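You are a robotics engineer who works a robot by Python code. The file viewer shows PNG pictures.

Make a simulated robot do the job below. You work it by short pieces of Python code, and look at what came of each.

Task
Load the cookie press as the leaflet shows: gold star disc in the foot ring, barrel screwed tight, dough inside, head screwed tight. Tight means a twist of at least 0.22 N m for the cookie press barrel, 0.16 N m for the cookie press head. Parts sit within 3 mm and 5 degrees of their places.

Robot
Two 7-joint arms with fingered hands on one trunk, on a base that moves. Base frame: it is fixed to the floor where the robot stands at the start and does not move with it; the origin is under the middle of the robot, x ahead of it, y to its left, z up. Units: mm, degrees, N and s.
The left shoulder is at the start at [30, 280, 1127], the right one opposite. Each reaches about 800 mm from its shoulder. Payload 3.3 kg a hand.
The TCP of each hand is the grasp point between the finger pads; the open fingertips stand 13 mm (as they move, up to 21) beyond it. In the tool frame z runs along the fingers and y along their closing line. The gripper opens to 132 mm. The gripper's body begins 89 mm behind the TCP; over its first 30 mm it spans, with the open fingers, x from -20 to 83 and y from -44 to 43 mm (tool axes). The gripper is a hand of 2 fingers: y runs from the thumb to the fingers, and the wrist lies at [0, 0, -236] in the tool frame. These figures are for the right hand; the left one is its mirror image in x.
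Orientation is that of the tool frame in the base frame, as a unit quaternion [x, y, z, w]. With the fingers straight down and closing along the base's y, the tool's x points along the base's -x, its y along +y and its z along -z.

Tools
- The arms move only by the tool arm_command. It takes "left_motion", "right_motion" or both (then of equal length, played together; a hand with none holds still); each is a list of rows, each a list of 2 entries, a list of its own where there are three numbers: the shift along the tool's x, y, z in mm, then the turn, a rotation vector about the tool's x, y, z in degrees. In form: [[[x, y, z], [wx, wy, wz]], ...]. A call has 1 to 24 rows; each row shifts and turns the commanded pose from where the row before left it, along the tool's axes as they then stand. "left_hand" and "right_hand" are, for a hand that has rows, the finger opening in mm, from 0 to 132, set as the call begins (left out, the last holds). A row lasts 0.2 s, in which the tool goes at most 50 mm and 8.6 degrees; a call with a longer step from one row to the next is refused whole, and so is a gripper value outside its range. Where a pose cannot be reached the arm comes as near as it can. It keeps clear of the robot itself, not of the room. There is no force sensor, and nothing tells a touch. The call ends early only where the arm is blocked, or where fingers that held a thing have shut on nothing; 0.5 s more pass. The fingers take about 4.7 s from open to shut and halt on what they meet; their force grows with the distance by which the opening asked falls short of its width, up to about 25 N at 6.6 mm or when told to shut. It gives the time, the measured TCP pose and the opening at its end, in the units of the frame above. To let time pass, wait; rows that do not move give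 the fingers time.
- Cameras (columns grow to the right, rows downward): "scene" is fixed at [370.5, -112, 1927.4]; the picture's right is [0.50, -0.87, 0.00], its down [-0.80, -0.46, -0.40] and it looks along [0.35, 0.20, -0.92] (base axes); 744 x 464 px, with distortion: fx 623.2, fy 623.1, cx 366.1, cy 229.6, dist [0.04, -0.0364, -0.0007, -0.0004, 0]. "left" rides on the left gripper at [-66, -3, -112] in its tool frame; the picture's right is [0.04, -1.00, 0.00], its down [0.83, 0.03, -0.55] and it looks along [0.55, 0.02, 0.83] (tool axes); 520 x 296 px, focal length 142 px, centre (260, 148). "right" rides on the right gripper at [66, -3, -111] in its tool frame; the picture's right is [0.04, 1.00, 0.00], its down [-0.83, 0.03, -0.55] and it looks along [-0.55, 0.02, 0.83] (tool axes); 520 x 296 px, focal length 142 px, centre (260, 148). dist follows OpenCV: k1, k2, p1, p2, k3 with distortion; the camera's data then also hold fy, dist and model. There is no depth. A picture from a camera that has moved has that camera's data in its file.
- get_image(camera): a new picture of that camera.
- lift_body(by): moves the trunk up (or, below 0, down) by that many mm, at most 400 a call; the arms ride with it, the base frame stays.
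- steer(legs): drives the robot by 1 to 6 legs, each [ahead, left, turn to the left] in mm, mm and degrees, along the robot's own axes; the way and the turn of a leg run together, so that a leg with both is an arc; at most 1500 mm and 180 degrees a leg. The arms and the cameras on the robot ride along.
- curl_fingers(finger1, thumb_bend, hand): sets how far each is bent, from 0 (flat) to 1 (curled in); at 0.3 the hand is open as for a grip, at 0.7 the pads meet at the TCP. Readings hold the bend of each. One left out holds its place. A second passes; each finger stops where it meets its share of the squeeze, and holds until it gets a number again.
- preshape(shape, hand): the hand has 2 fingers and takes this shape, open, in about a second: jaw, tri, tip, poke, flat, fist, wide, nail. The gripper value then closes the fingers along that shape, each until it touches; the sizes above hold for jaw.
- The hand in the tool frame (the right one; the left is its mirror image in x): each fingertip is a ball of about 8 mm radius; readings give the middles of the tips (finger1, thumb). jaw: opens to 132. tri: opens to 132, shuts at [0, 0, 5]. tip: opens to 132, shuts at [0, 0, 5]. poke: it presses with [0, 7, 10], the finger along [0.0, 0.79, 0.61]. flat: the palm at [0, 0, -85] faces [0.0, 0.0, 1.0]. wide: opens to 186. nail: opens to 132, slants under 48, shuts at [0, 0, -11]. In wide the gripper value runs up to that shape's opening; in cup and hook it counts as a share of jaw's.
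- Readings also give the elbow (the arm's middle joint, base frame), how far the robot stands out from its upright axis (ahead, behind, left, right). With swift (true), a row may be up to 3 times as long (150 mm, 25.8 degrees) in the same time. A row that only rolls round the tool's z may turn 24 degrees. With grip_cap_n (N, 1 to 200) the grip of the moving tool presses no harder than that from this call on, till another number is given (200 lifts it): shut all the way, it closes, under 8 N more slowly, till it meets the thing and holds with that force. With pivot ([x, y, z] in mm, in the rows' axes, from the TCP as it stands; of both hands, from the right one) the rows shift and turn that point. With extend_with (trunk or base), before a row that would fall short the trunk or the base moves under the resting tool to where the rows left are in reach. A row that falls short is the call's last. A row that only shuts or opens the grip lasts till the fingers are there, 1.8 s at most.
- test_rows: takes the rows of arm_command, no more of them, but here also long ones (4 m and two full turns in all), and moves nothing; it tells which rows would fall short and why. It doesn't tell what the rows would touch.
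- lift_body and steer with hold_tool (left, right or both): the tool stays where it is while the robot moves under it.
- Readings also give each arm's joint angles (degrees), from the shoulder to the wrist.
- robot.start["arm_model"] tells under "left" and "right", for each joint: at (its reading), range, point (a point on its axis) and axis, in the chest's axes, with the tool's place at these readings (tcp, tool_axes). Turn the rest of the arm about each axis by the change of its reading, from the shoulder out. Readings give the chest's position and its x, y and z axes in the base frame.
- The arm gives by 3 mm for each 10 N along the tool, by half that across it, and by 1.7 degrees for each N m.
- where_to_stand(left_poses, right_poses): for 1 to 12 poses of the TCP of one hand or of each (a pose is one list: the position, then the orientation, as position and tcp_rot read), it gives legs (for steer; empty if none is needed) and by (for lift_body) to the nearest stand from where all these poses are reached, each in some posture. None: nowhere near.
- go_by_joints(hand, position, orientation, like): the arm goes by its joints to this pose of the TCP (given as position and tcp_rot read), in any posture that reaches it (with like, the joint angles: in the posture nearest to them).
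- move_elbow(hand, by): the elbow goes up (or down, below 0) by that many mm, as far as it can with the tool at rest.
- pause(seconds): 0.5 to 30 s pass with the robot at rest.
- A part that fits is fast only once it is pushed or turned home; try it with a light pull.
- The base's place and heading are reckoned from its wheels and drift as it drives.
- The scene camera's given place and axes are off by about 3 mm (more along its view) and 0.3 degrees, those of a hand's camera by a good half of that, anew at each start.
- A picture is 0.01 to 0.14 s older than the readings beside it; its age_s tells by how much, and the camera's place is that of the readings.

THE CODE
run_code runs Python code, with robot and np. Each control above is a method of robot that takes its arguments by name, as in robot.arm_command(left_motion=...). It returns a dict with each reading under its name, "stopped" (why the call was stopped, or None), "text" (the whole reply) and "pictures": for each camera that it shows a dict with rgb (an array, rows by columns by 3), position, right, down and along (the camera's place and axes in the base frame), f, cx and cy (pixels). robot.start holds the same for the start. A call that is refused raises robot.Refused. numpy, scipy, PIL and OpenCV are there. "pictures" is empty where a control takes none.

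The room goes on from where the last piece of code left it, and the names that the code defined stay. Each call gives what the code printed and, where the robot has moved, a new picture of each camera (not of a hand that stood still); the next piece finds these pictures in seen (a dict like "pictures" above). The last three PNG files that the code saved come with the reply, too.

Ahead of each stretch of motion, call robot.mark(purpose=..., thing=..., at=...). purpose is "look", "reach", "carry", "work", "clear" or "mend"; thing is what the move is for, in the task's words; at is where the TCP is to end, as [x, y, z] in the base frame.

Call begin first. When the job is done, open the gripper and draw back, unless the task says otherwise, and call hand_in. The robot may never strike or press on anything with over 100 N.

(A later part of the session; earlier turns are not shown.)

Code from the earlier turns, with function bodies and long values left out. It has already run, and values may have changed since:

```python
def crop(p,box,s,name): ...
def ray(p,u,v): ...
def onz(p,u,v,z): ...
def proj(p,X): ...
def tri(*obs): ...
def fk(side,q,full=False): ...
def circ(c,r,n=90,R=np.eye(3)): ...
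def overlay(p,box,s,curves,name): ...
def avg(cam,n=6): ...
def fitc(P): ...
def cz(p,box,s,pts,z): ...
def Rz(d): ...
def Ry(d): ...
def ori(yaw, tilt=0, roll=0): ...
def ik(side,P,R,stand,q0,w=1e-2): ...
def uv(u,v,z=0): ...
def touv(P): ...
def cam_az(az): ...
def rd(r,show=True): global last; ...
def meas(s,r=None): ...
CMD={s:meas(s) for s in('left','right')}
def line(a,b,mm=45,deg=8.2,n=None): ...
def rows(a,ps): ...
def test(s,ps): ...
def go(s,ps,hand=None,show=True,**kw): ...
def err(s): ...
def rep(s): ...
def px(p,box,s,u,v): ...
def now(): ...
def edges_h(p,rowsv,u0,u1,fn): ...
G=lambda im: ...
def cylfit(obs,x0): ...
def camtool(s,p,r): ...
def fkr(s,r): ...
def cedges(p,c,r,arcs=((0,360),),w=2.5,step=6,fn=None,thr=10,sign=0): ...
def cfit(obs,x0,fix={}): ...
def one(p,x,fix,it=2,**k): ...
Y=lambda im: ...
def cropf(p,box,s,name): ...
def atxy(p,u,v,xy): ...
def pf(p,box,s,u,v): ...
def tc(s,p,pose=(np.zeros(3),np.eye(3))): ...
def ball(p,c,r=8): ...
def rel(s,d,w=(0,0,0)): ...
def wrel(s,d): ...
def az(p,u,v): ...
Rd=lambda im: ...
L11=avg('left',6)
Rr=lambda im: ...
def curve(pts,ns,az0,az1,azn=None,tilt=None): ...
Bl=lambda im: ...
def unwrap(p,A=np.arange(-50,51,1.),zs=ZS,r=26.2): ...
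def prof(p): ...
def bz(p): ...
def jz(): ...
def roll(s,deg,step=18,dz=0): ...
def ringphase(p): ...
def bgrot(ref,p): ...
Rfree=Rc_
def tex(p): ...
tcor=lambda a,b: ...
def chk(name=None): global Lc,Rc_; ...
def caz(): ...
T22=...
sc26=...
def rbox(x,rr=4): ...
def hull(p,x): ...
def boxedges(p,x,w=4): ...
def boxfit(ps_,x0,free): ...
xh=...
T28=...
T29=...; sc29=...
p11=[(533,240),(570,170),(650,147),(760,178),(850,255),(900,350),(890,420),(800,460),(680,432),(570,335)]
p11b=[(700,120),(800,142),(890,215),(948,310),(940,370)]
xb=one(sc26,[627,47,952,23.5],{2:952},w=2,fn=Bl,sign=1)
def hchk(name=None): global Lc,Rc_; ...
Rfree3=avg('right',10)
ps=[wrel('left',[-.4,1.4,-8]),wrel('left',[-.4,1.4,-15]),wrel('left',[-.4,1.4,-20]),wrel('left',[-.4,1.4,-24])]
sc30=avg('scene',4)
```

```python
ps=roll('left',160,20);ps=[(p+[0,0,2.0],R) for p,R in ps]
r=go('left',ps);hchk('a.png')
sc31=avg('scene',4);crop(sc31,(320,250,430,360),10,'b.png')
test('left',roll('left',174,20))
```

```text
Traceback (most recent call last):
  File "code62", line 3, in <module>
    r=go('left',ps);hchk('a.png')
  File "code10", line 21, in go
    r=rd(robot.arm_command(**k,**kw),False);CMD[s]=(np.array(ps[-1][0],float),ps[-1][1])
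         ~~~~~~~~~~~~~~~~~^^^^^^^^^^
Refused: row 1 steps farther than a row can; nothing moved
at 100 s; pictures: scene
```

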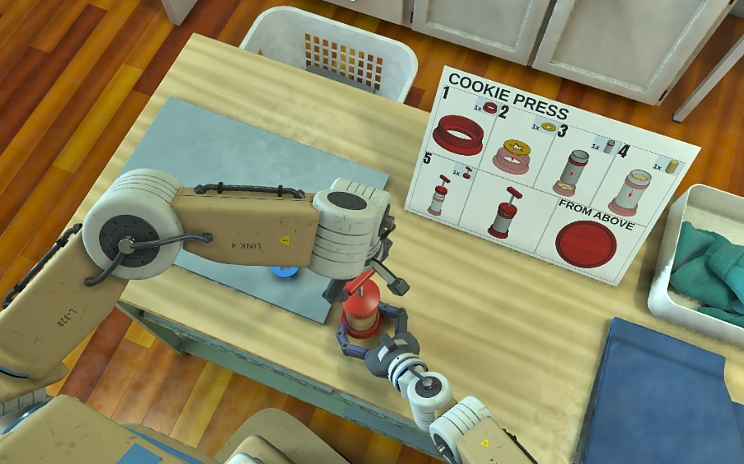

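```python
ps=roll('left',8,8)+roll('left',160,20);ps=[(p+[0,0,2.0],R) for p,R in ps]
r=go('left',ps);hchk('a.png')
sc31=avg('scene',4);crop(sc31,(320,250,430,360),10,'b.png')
test('left',roll('left',174,20))
```

```text
left t 102.5 stop None [627.3, 48.6, 1041.5] err [-3.29  0.25  1.5 ] [-0.26, 0.23, -0.16] open 52.8 q [133.9, -10.1, -134.5, 72.9, -49.1, 54.2, 10.8]
  cap [-0.09 -0.03 80.   31.26] handle z,yaw [ 4.52 90.44] camz-112 1042.1 cmd z 1040.0 give (np.float64(-0.001), np.float64(-0.076))
every row is in reach
left fingertips at the last pose, as now bent (base frame): [[662.0, 56.0, 1036.0], [596.0, 42.0, 1037.0]]
at 103 s; pictures: scene, left, a.png, b.png
```

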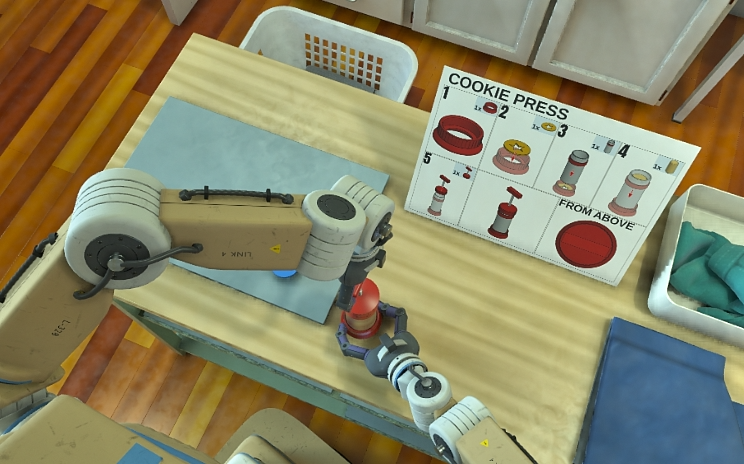

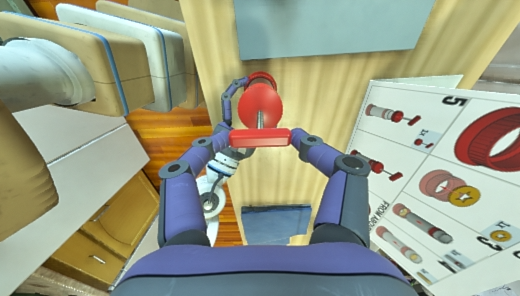

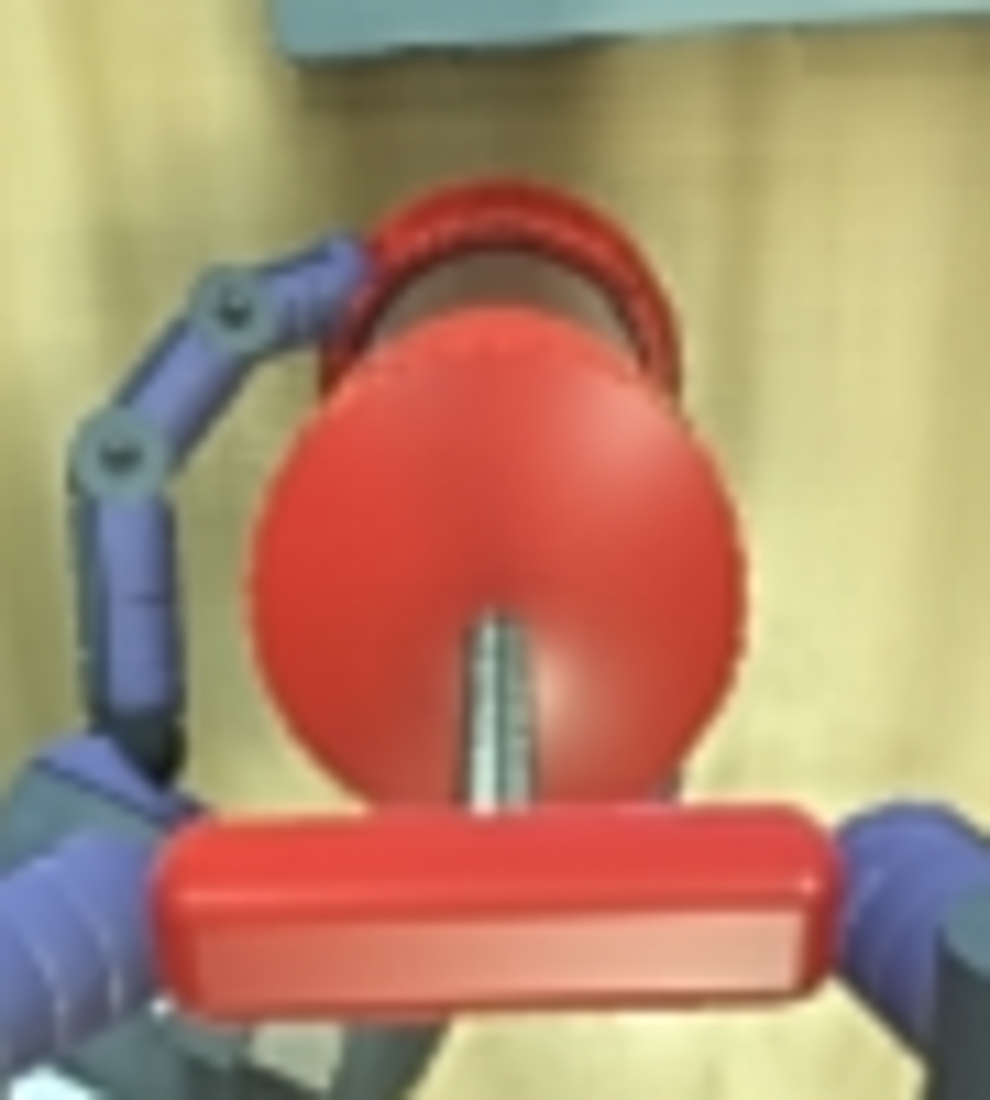

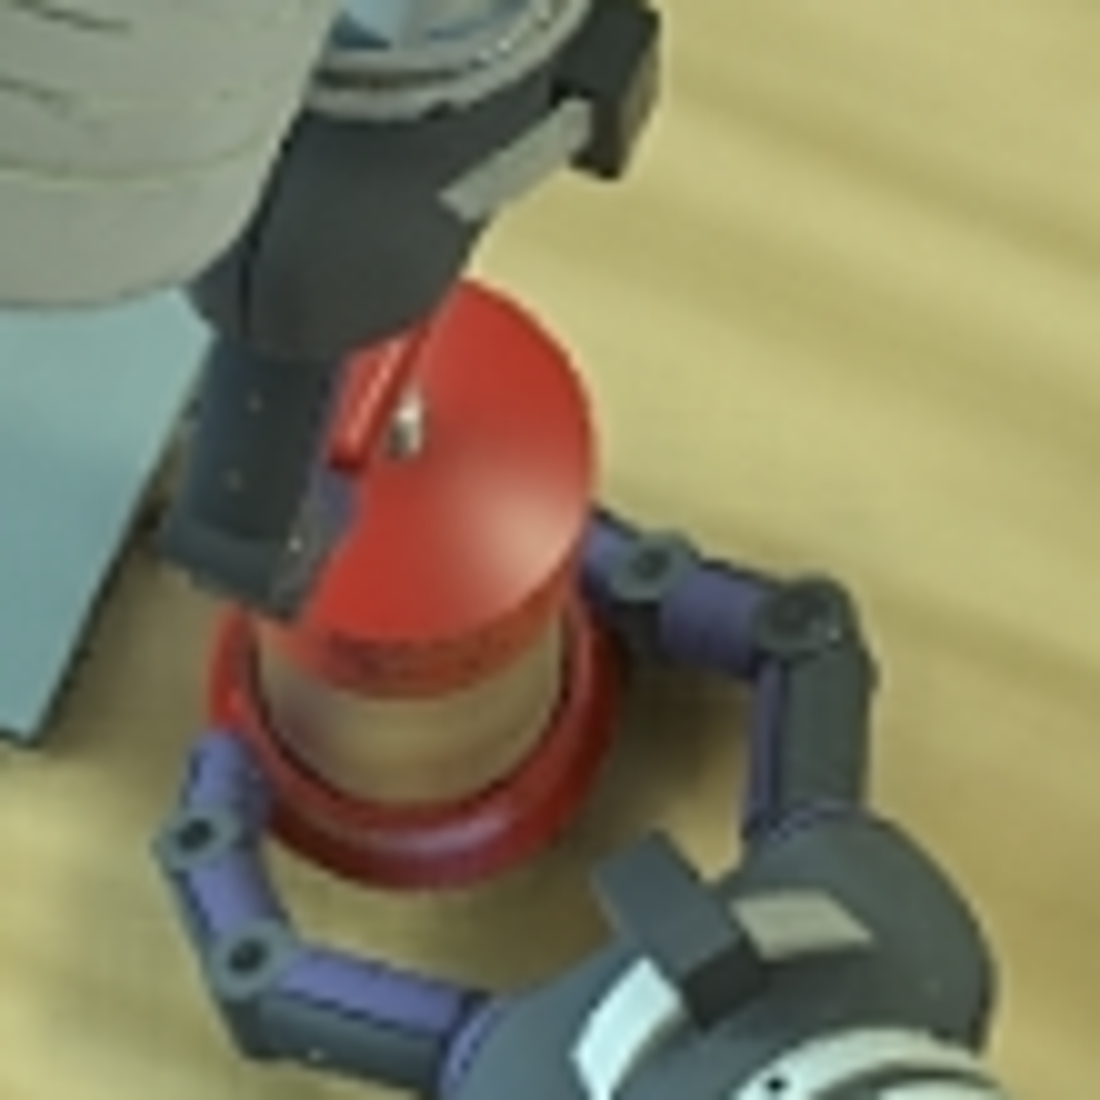

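```python
def screw(deg,step=20,shift=None,pitch=3.0):
    P,R=CMD['left'];n=int(np.ceil(deg/step));an=list(np.linspace(0,deg,n+1)[1:]);sh=np.zeros(3)
    if shift is not None:
        sh=np.array(shift,float);an=list(np.linspace(8,deg,int(np.ceil((deg-8)/step))+1))
    return [(P+sh-[0,0,pitch*a/360],R@Rz(a)) for a in an]
ps=screw(176,21,shift=[1.2,.2,0]);test('left',ps)
t=robot.test_rows(left_motion=rows(CMD['left'],ps))['text']
if t.startswith('every'):
    r=go('left',ps);hchk('a.png')
    test('left',roll('left',-360,22.5))
```

```text
every row is in reach
left fingertips at the last pose, as now bent (base frame): [[663.0, 55.0, 1034.0], [596.0, 43.0, 1035.0]]
left t 104.7 stop None [628.9, 50.1, 1040.6] err [-2.89  1.55  2.07] [-0.09, 0.07, -0.27] open 52.8 q [135.9, -10.9, -139.1, 75.0, -40.5, 55.5, -159.8]
  cap [-1.22  0.21 80.   31.39] handle z,yaw [ 4.29 90.04] camz-112 1039.9 cmd z 1038.5 give (np.float64(-0.034), np.float64(-0.051))
every row is in reach
left fingertips at the last pose, as now bent (base frame): [[663.0, 55.0, 1034.0], [596.0, 43.0, 1035.0]]
at 105 s; pictures: scene, left, a.png
```

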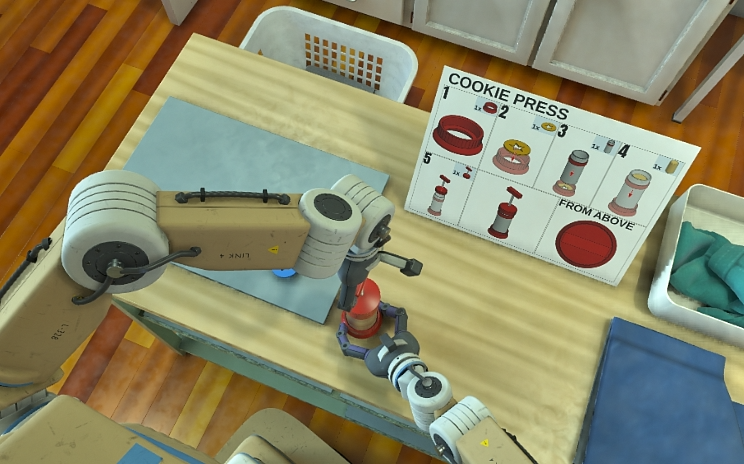

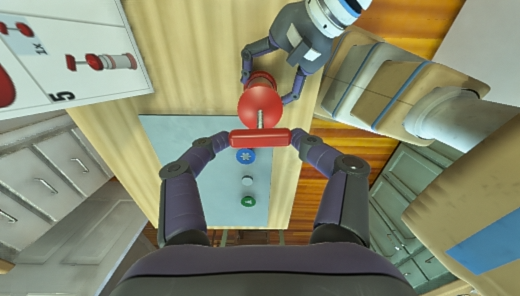

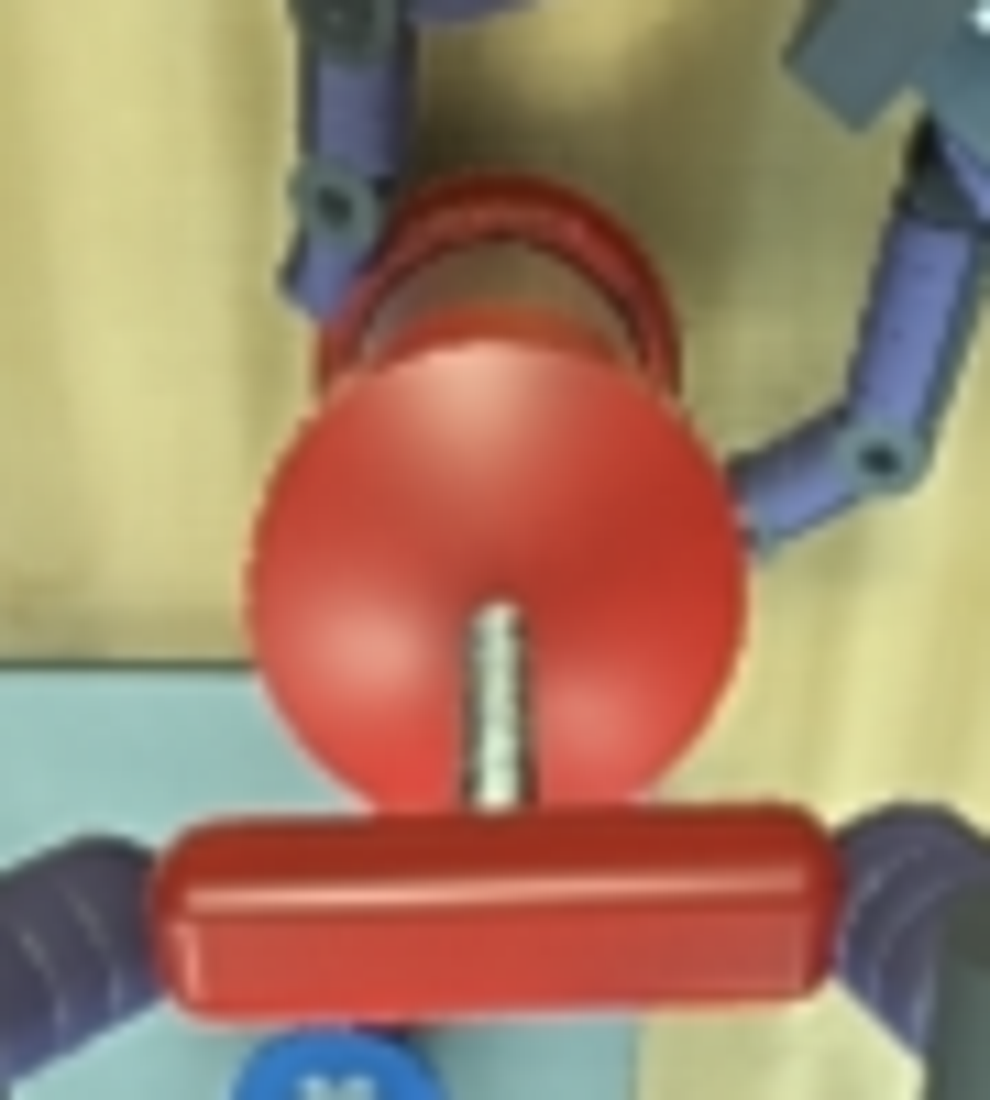

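```python
P,R=CMD['left'];sh=np.array([-1.0,0,.6])
ps=[(P,R)]+[(P+sh,R@Rz(-a)) for a in np.linspace(8,360,16)]
r=go('left',ps,hand=70)
L32=avg('left',4);xb,e,n=boxfit([tc('left',L32)],[0,0,5,90,*xh[4:]],[0,1,2,3]);print(xb,e,n)
Rfree3=avg('right',10);crop(L32,(215,55,305,155),11,'a.png')
test('left',roll('left',360,20))
```

```text
left t 109.2 stop None [628.7, 50.2, 1040.3] err [-2.09  1.65  1.17] [0.06, 0.25, 0.14] open 69.3 q [123.4, -8.7, -115.7, 60.5, -80.2, 42.3, 174.2]
[-1.21  0.23  2.87 89.33 56.48 16.09 14.31] 0.18 [81]
every row is in reach
left fingertips at the last pose, as now bent (base frame): [[671.0, 56.0, 1035.0], [586.0, 41.0, 1036.0]]
at 109 s; pictures: scene, left, a.png
```

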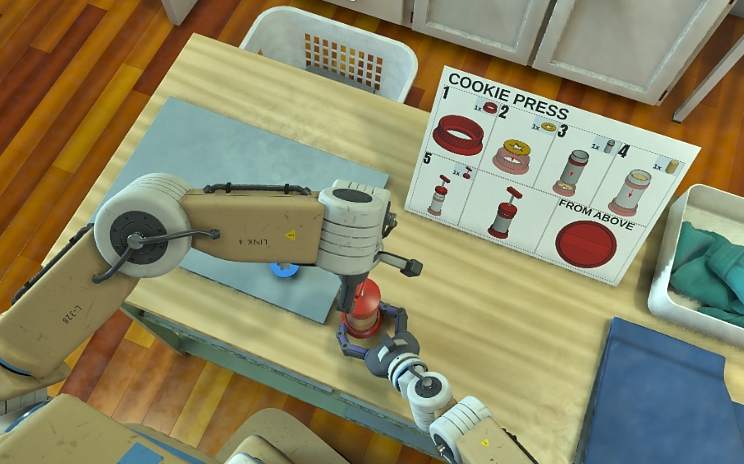

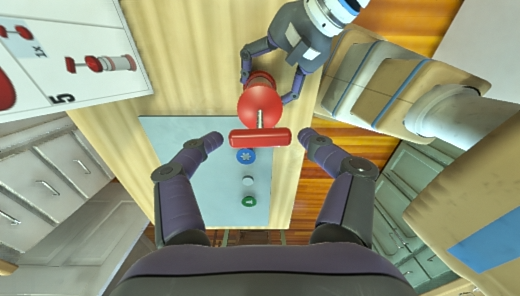

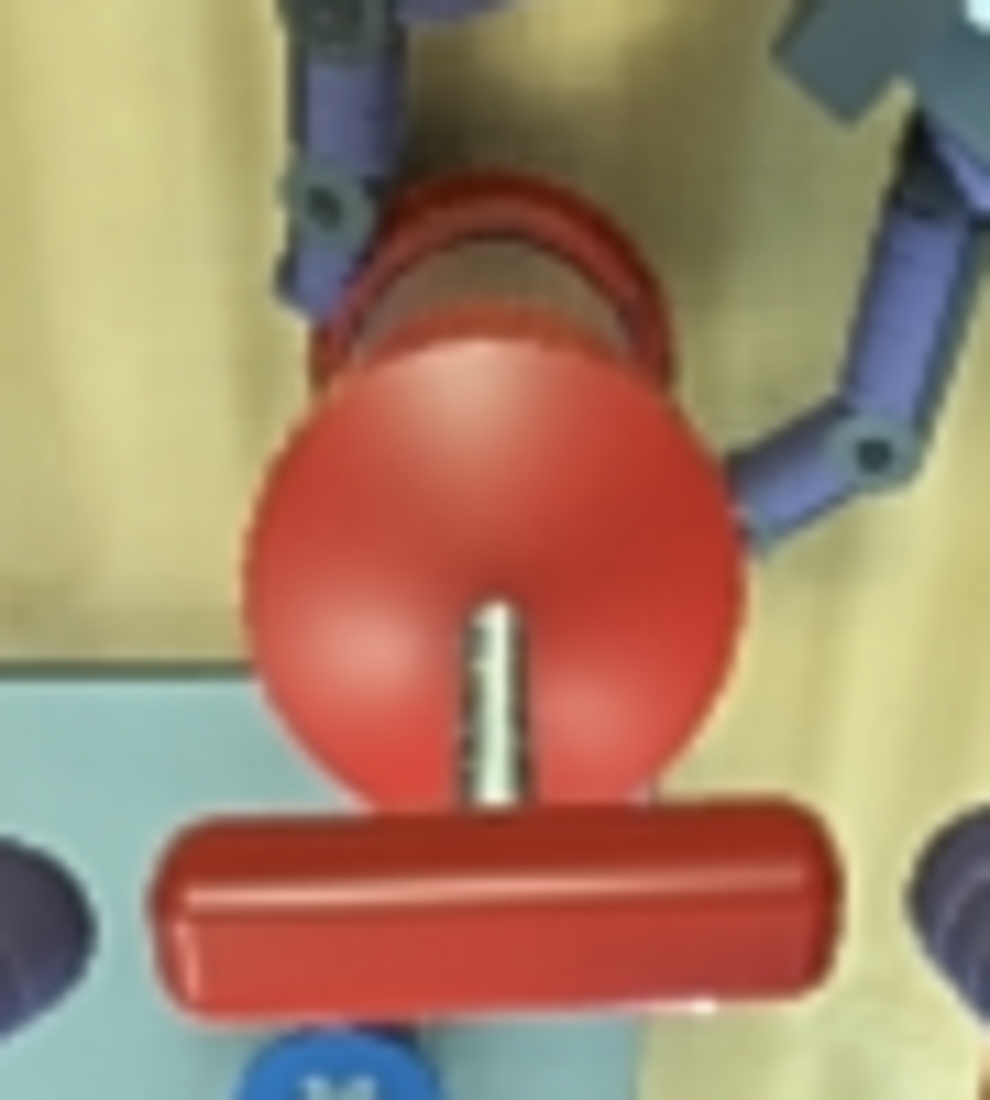

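```python
r=go('left',[CMD['left']],hand=0,grip_cap_n=18)
tot=344
for i,d in enumerate([100,90,60,55,55]):
    r=go('left',screw(d,20,shift=[.8,0,0] if i==0 else None));tot+=d;hchk('a.png');g=bgrot(Rfree3,Rc_);print(tot)
    if np.mean(g)>.14 or r['stopped']:break
```

```text
left t 110.6 stop None [628.6, 50.2, 1040.2] err [-2.19  1.65  1.07] [0.06, 0.25, -0.18] open 52.1 q [123.4, -8.8, -115.8, 60.6, -80.2, 42.2, 174.0]
left t 112.3 stop None [628.8, 48.9, 1039.1] err [-2.79  0.35  0.8 ] [0.11, -0.11, -0.11] open 52.1 q [132.8, -10.0, -133.1, 72.1, -52.0, 53.1, 93.1]
  cap [-1.52  1.2  80.   31.58] handle z,yaw [ 5.58 89.72] camz-112 1039.3 cmd z 1038.3 give (np.float64(0.014), np.float64(0.018))
444
left t 113.6 stop None [629.0, 49.7, 1038.4] err [-2.59  1.15  0.85] [-0.0, 0.16, 0.16] open 52.1 q [133.1, -10.1, -134.0, 72.6, -50.1, 53.5, 4.5]
  cap [-0.33  0.16 80.   31.37] handle z,yaw [ 5.29 89.94] camz-112 1038.2 cmd z 1037.6 give (np.float64(0.017), np.float64(0.012))
534
left t 114.6 stop None [628.9, 48.1, 1038.3] err [-2.69 -0.45  1.25] [-0.06, 0.22, 0.13] open 52.1 q [133.0, -9.9, -133.7, 72.7, -50.5, 53.3, -55.8]
  cap [-1.16  0.08 80.   31.76] handle z,yaw [ 5.35 89.99] camz-112 1036.9 cmd z 1037.1 give (np.float64(0.104), np.float64(0.063))
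594
left t 115.6 stop None [628.6, 49.3, 1036.7] err [-2.99  0.75  0.11] [-0.11, 0.02, -0.18] open 52.3 q [133.1, -9.8, -133.7, 73.2, -50.3, 53.0, -110.7]
  cap [-1.05  0.01 80.   31.42] handle z,yaw [ 5.21 90.13] camz-112 1037.3 cmd z 1036.6 give (np.float64(0.116), np.float64(0.092))
649
left t 117.3 stop None [631.0, 48.6, 1037.2] err [-0.59  0.05  1.07] [0.05, 0.41, 0.39] open 52.2 q [135.4, -11.5, -139.8, 74.6, -39.5, 55.8, -158.6]
  cap [-1.61  0.51 80.   31.62] handle z,yaw [ 4.89 89.26] camz-112 1037.3 cmd z 1036.1 give (np.float64(0.115), np.float64(0.095))
704
at 117 s; pictures: scene, left, a.png
```

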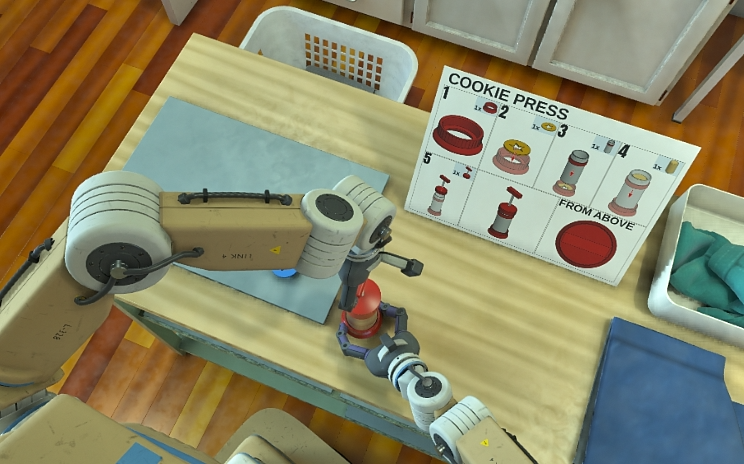

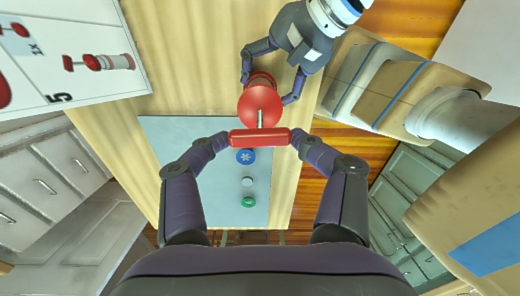

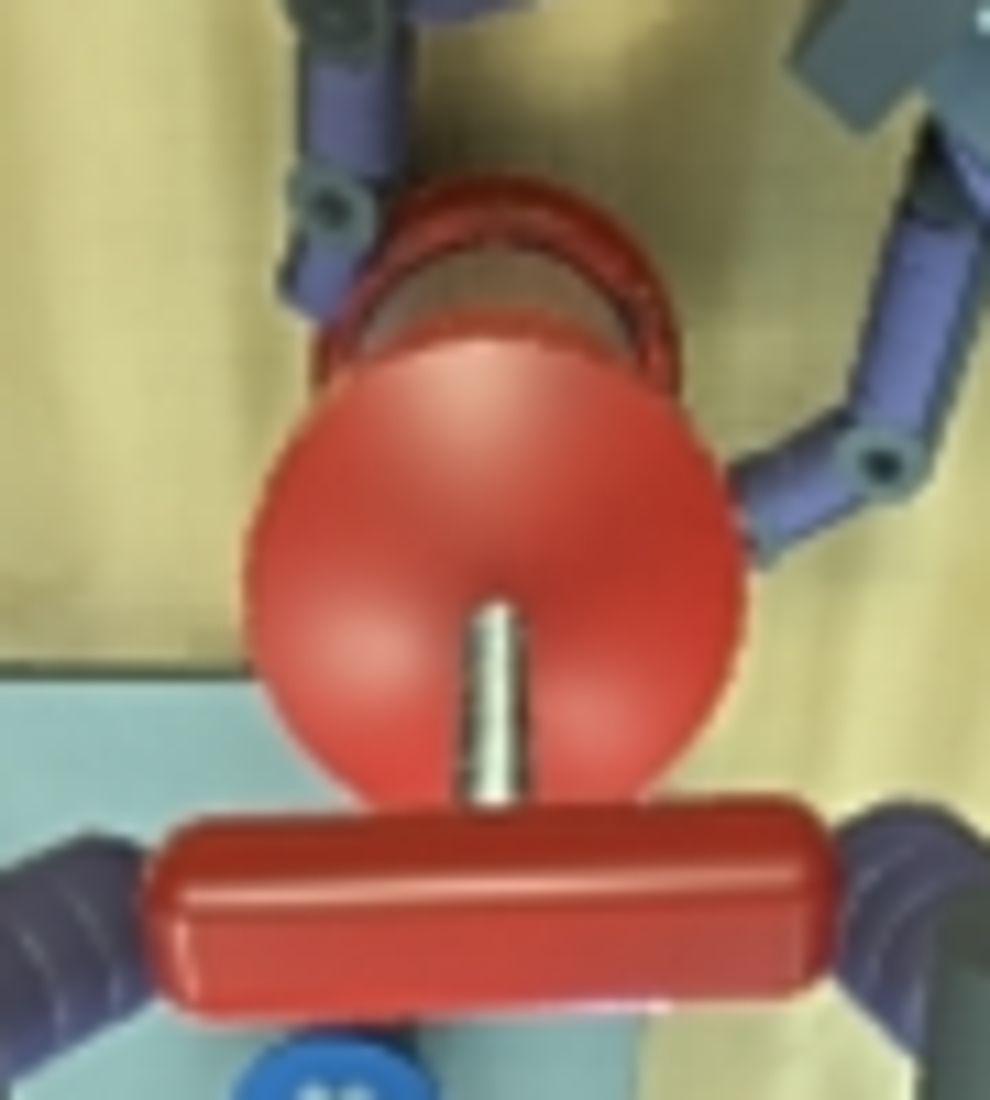

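```python
P,R=CMD['left']
r=go('left',[(P,R)]+roll('left',-180,22.5),hand=70)
L33=avg('left',4);xb,e,n=boxfit([tc('left',L33)],[0,0,5,90,*xh[4:]],[0,1,2,3]);print(xb,e,n)
Rn=avg('right',10);print('free',bgrot(Rfree3,Rn),bgrot(Rfree,Rn),bgrot(Rfree,Rfree3));crop(L33,(215,55,305,155),11,'b.png')
if abs(xb[0]+.3)<1.8 and abs(xb[1])<2 and abs(xb[2]-4.5)<2 and abs(xb[3]-90)<2.5:
    r=go('left',[CMD['left']],hand=0,grip_cap_n=22)
    for i,d in enumerate([20,15,15,15]):
        r=go('left',screw(d,8));tot+=d;hchk('a.png');g=bgrot(Rfree3,Rc_);print(tot)
        if np.mean(g)>.16 or r['stopped']:break
```

```text
left t 120.4 stop None [629.4, 47.6, 1035.4] err [-2.19 -0.95 -0.73] [0.07, 0.09, 0.14] open 70.0 q [125.7, -9.0, -120.7, 64.2, -72.7, 45.7, -0.5]
[-0.55  0.44  1.75 89.71 56.48 16.09 14.31] 0.12 [78]
free (np.float64(0.033), np.float64(0.038)) (np.float64(-0.035), np.float64(-0.03)) (np.float64(-0.054), np.float64(-0.06))
at 120 s; pictures: scene, left, b.png
```

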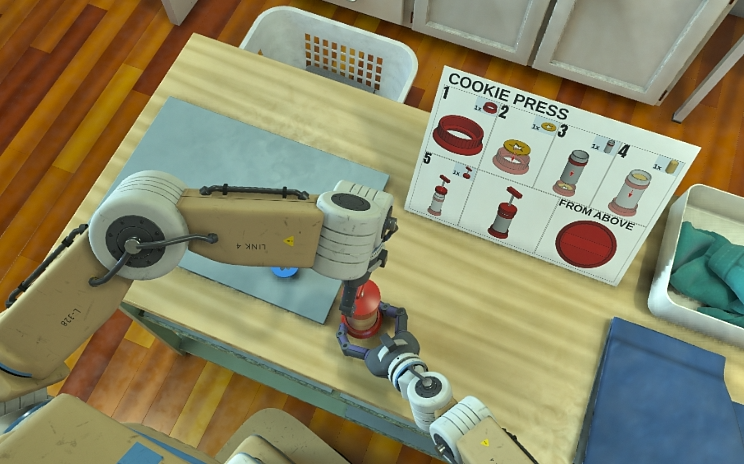

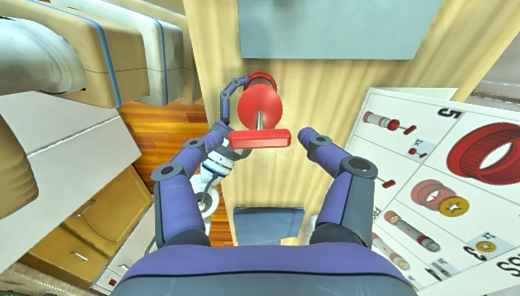

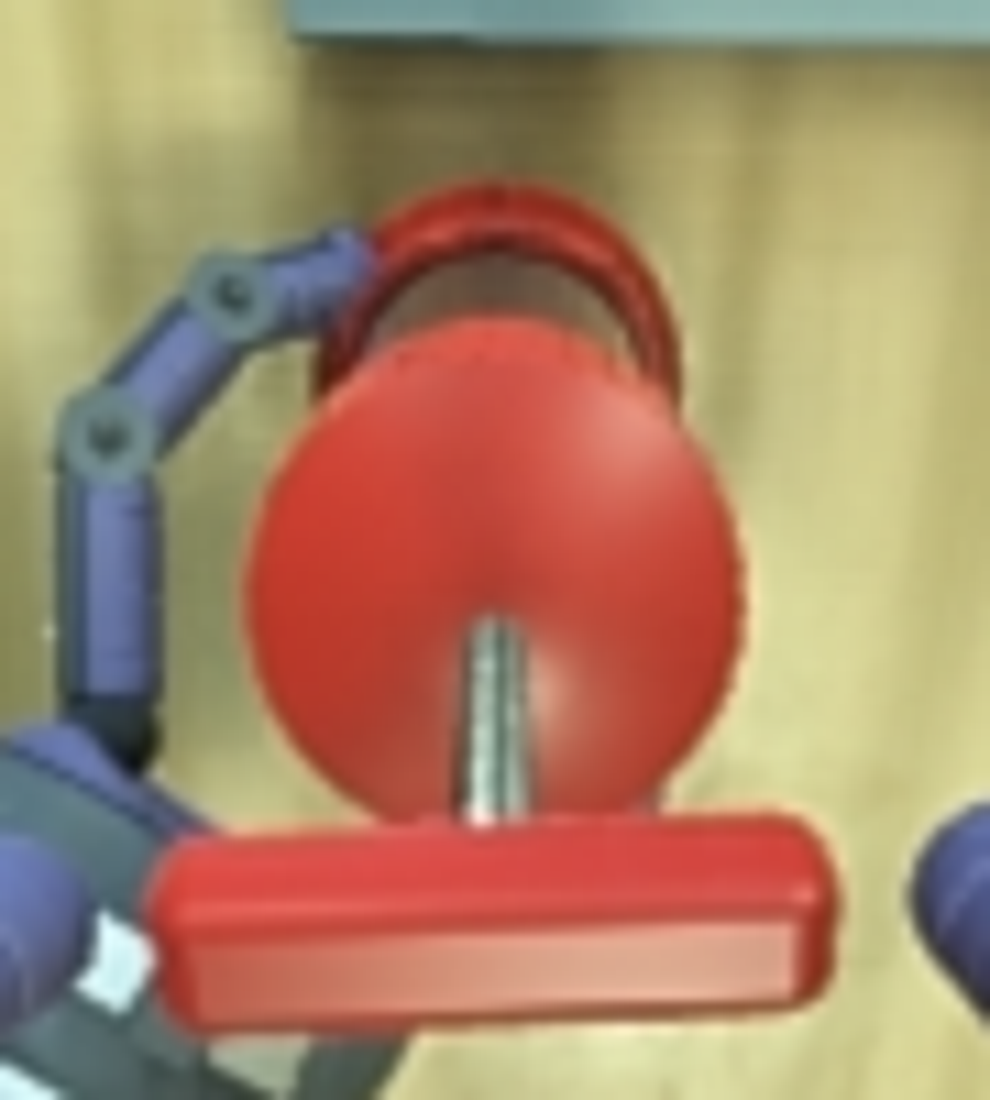

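```python
a=wrel('left',[0,0,1.7]);r=go('left',[a,a],hand=0,grip_cap_n=22)
if last['left_opening']>54: r=go('left',[a],hand=0)
Rfree3=Rn
for i,d in enumerate([20,15,15,15]):
    r=go('left',screw(d,8));tot+=d;hchk('a.png');g=bgrot(Rfree3,Rc_);print(tot)
    if np.mean(g)>.14 or r['stopped']:break
```

```text
left t 121.2 stop None [630.0, 46.8, 1038.3] err [-1.59 -1.75  0.47] [0.07, 0.09, 0.07] open 55.0 q [125.9, -9.0, -120.9, 64.0, -72.8, 46.0, -0.8]
left t 122.1 stop None [630.0, 46.7, 1037.9] err [-1.59 -1.85  0.07] [0.15, 0.18, 0.07] open 51.8 q [125.8, -9.0, -120.8, 64.1, -72.8, 45.9, -0.8]
left t 123.1 stop None [630.9, 48.7, 1037.4] err [-0.69  0.15 -0.27] [0.18, 0.15, 0.51] open 52.0 q [127.7, -9.3, -124.6, 66.3, -67.5, 48.6, -16.9]
  cap [ 1.37  0.56 80.   31.33] handle z,yaw [ 3.1  88.88] camz-112 1038.5 cmd z 1037.7 give (np.float64(0.329), np.float64(0.272))
724
at 123 s; pictures: scene, left, a.png
```

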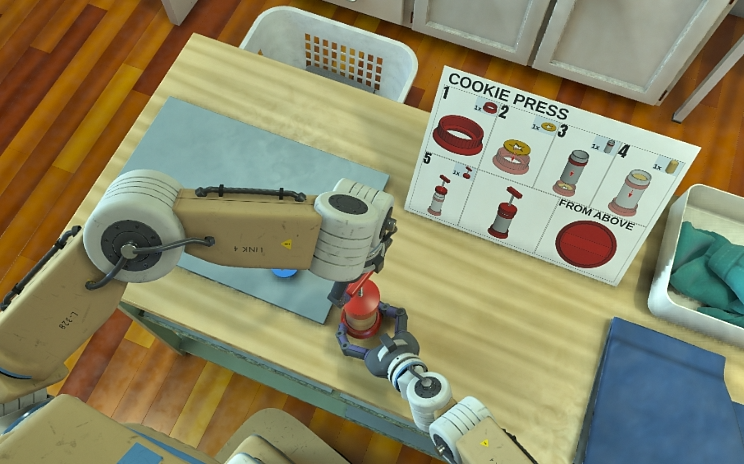

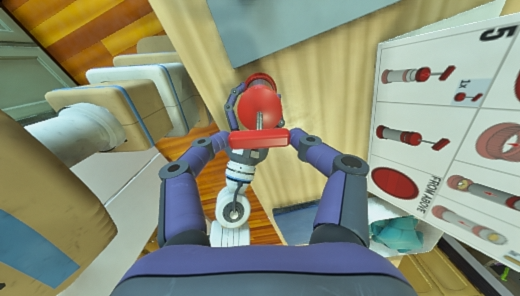

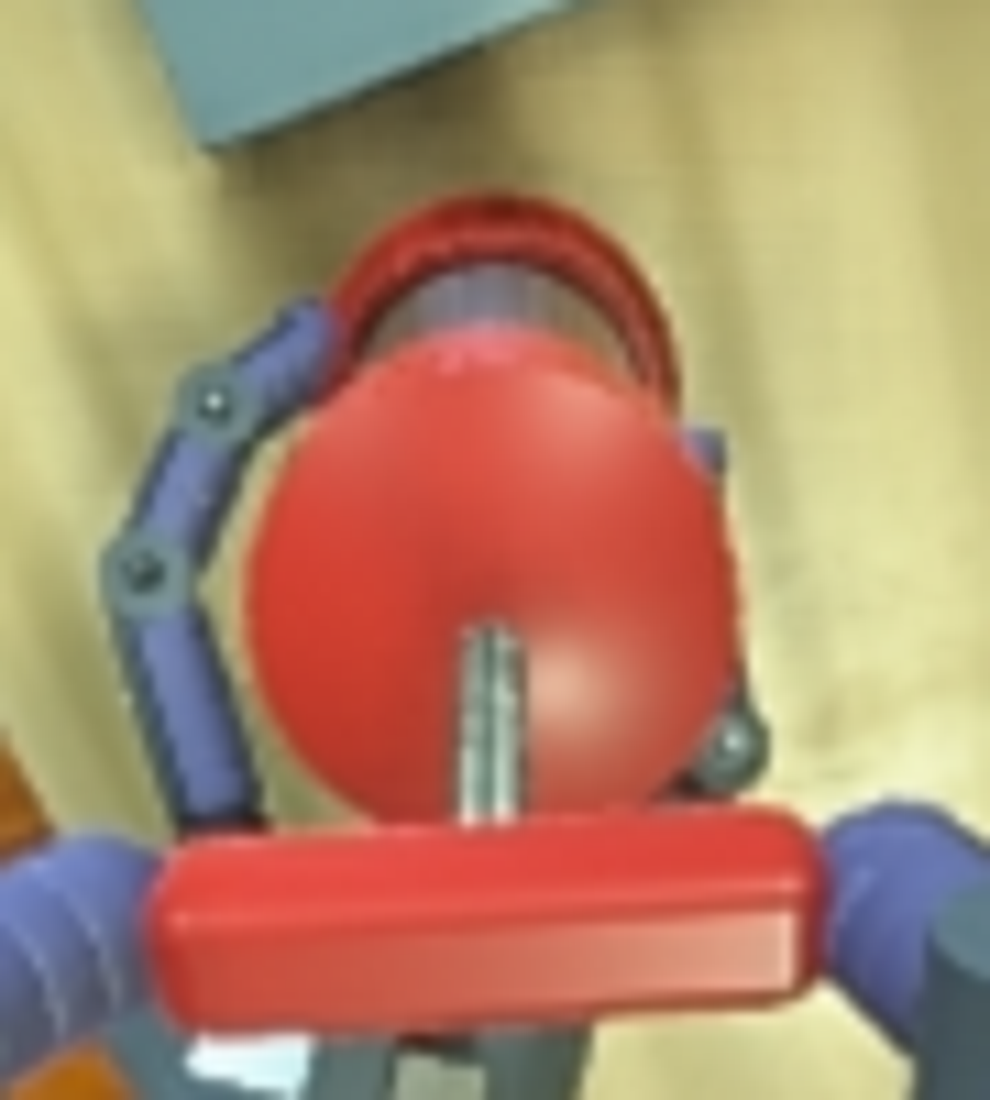

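```python
r=go('left',screw(10,5));tot+=10;hchk('a.png');print(err('right')[1]);cropf(Rc_,(210,100,315,180),10,'b.png')
```

```text
left t 123.8 stop None [631.0, 49.1, 1037.3] err [-0.59  0.55 -0.28] [-0.09, -0.07, 0.78] open 52.0 q [128.7, -8.9, -125.9, 68.0, -64.5, 49.1, -24.4]
  cap [ 0.97 -1.43 80.   32.76] handle z,yaw [ 2.98 87.95] camz-112 1036.8 cmd z 1037.6 give (np.float64(0.581), np.float64(0.493))
[ 0.09  0.18 -0.28]
at 124 s; pictures: scene, left, a.png, b.png
```

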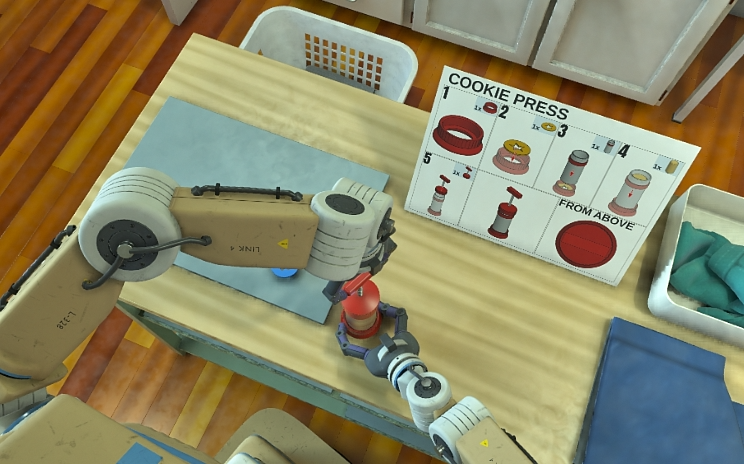

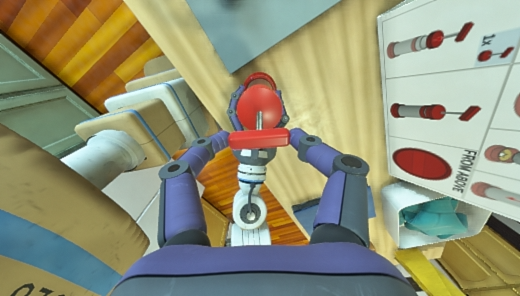

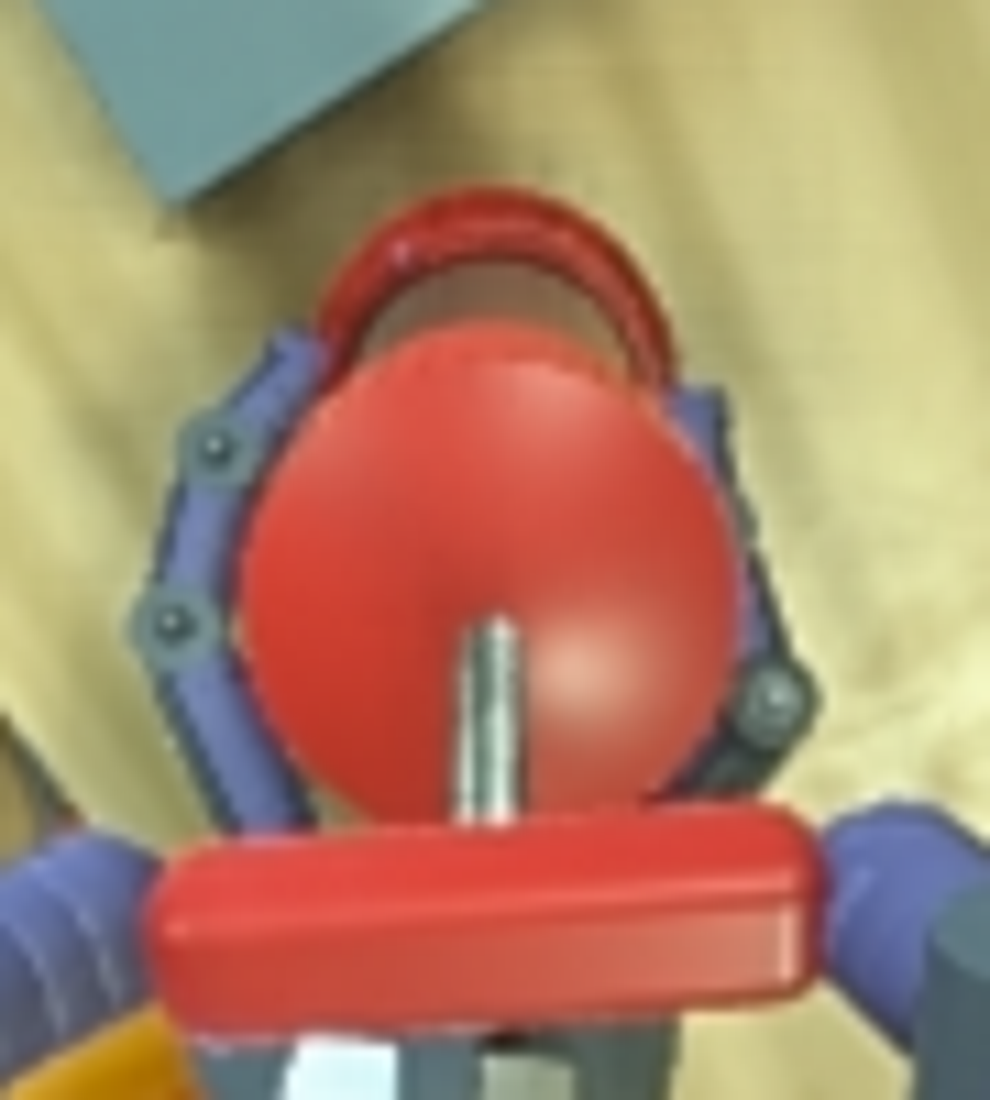

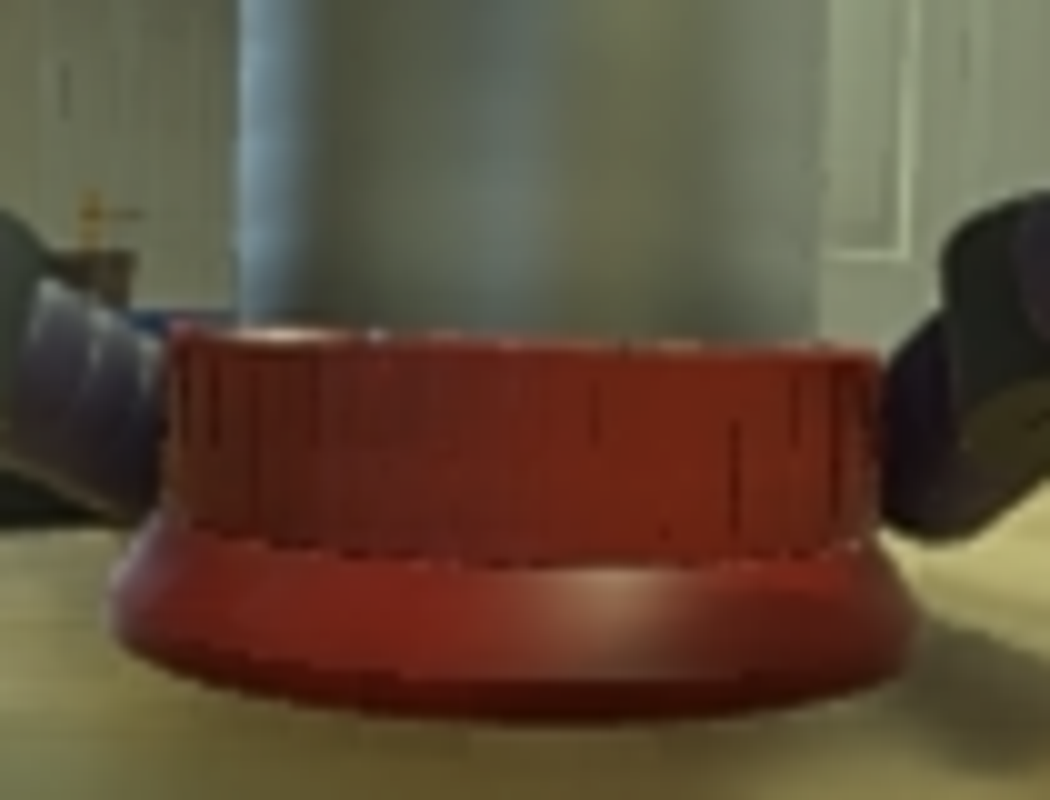

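```python
P,R=CMD['left'];a0=caz()
pl=curve([P,P+[0,0,30],P+[-25,70,48],P+[-60,190,50]],[2,3,4],a0,a0)
Pr,Rr_=CMD['right'];pr=line((Pr,Rr_),(Pr-Rr_[:,2]*135,Rr_),n=9)
t=robot.test_rows(left_motion=rows(CMD['left'],pl),right_motion=rows(CMD['right'],pr))['text'];print(t)
robot.mark(purpose='clear',thing='cookie press head',at=pl[-1][0].round().tolist())
r=go('left',[CMD['left']],hand=76)
if t.startswith('every'):
    r=go('left',pl)
    robot.mark(purpose='clear',thing='foot ring',at=pr[-1][0].round().tolist())
    r=go('right',[CMD['right']],hand=92)
    if last['right_opening']>82:
        r=go('right',line((Pr,Rr_),pr[-1],n=5))
    Rz_=avg('right',6);Lz=avg('left',6);scz=avg('scene',6)
    cropf(Rz_,(200,85,320,240),8,'a.png');crop(Lz,(100,120,330,260),5,'b.png');crop(scz,(310,245,420,355),9,'c.png')
```

```text
every row is in reach
left fingertips at the last pose, as now bent (base frame): [[537.0, 251.0, 1083.0], [601.0, 227.0, 1084.0]]
right fingertips at the last pose, as now bent (base frame): [[544.0, -32.0, 910.0], [609.0, -67.0, 910.0]]
left t 125.0 stop None [631.4, 48.9, 1037.3] err [-0.19  0.35 -0.28] [-0.07, 0.09, 0.05] open 76.3 q [128.8, -8.9, -125.9, 68.1, -64.3, 49.1, -24.8]
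left t 127.4 stop None [568.2, 239.5, 1087.8] err [-3.39  0.95  0.22] [-0.16, 0.03, 0.05] open 76.3 q [146.6, 29.2, -123.1, 111.3, -70.9, 42.4, -26.0]
right t 128.7 stop None [626.9, 47.3, 838.5] err [-2.11  1.    0.09] [-0.03, 0.16, 0.19] open 90.4 q [81.3, 14.0, -123.5, 87.8, 2.8, -7.5, -5.3]
right t 130.7 stop None [575.1, -52.9, 912.5] err [-1.37 -0.38 -1.4 ] [-0.03, 0.16, 0.19] open 90.6 q [92.9, 38.9, -123.0, 115.2, -3.1, -8.4, -9.0]
at 131 s; pictures: scene, right, left, a.png, b.png, c.png
```

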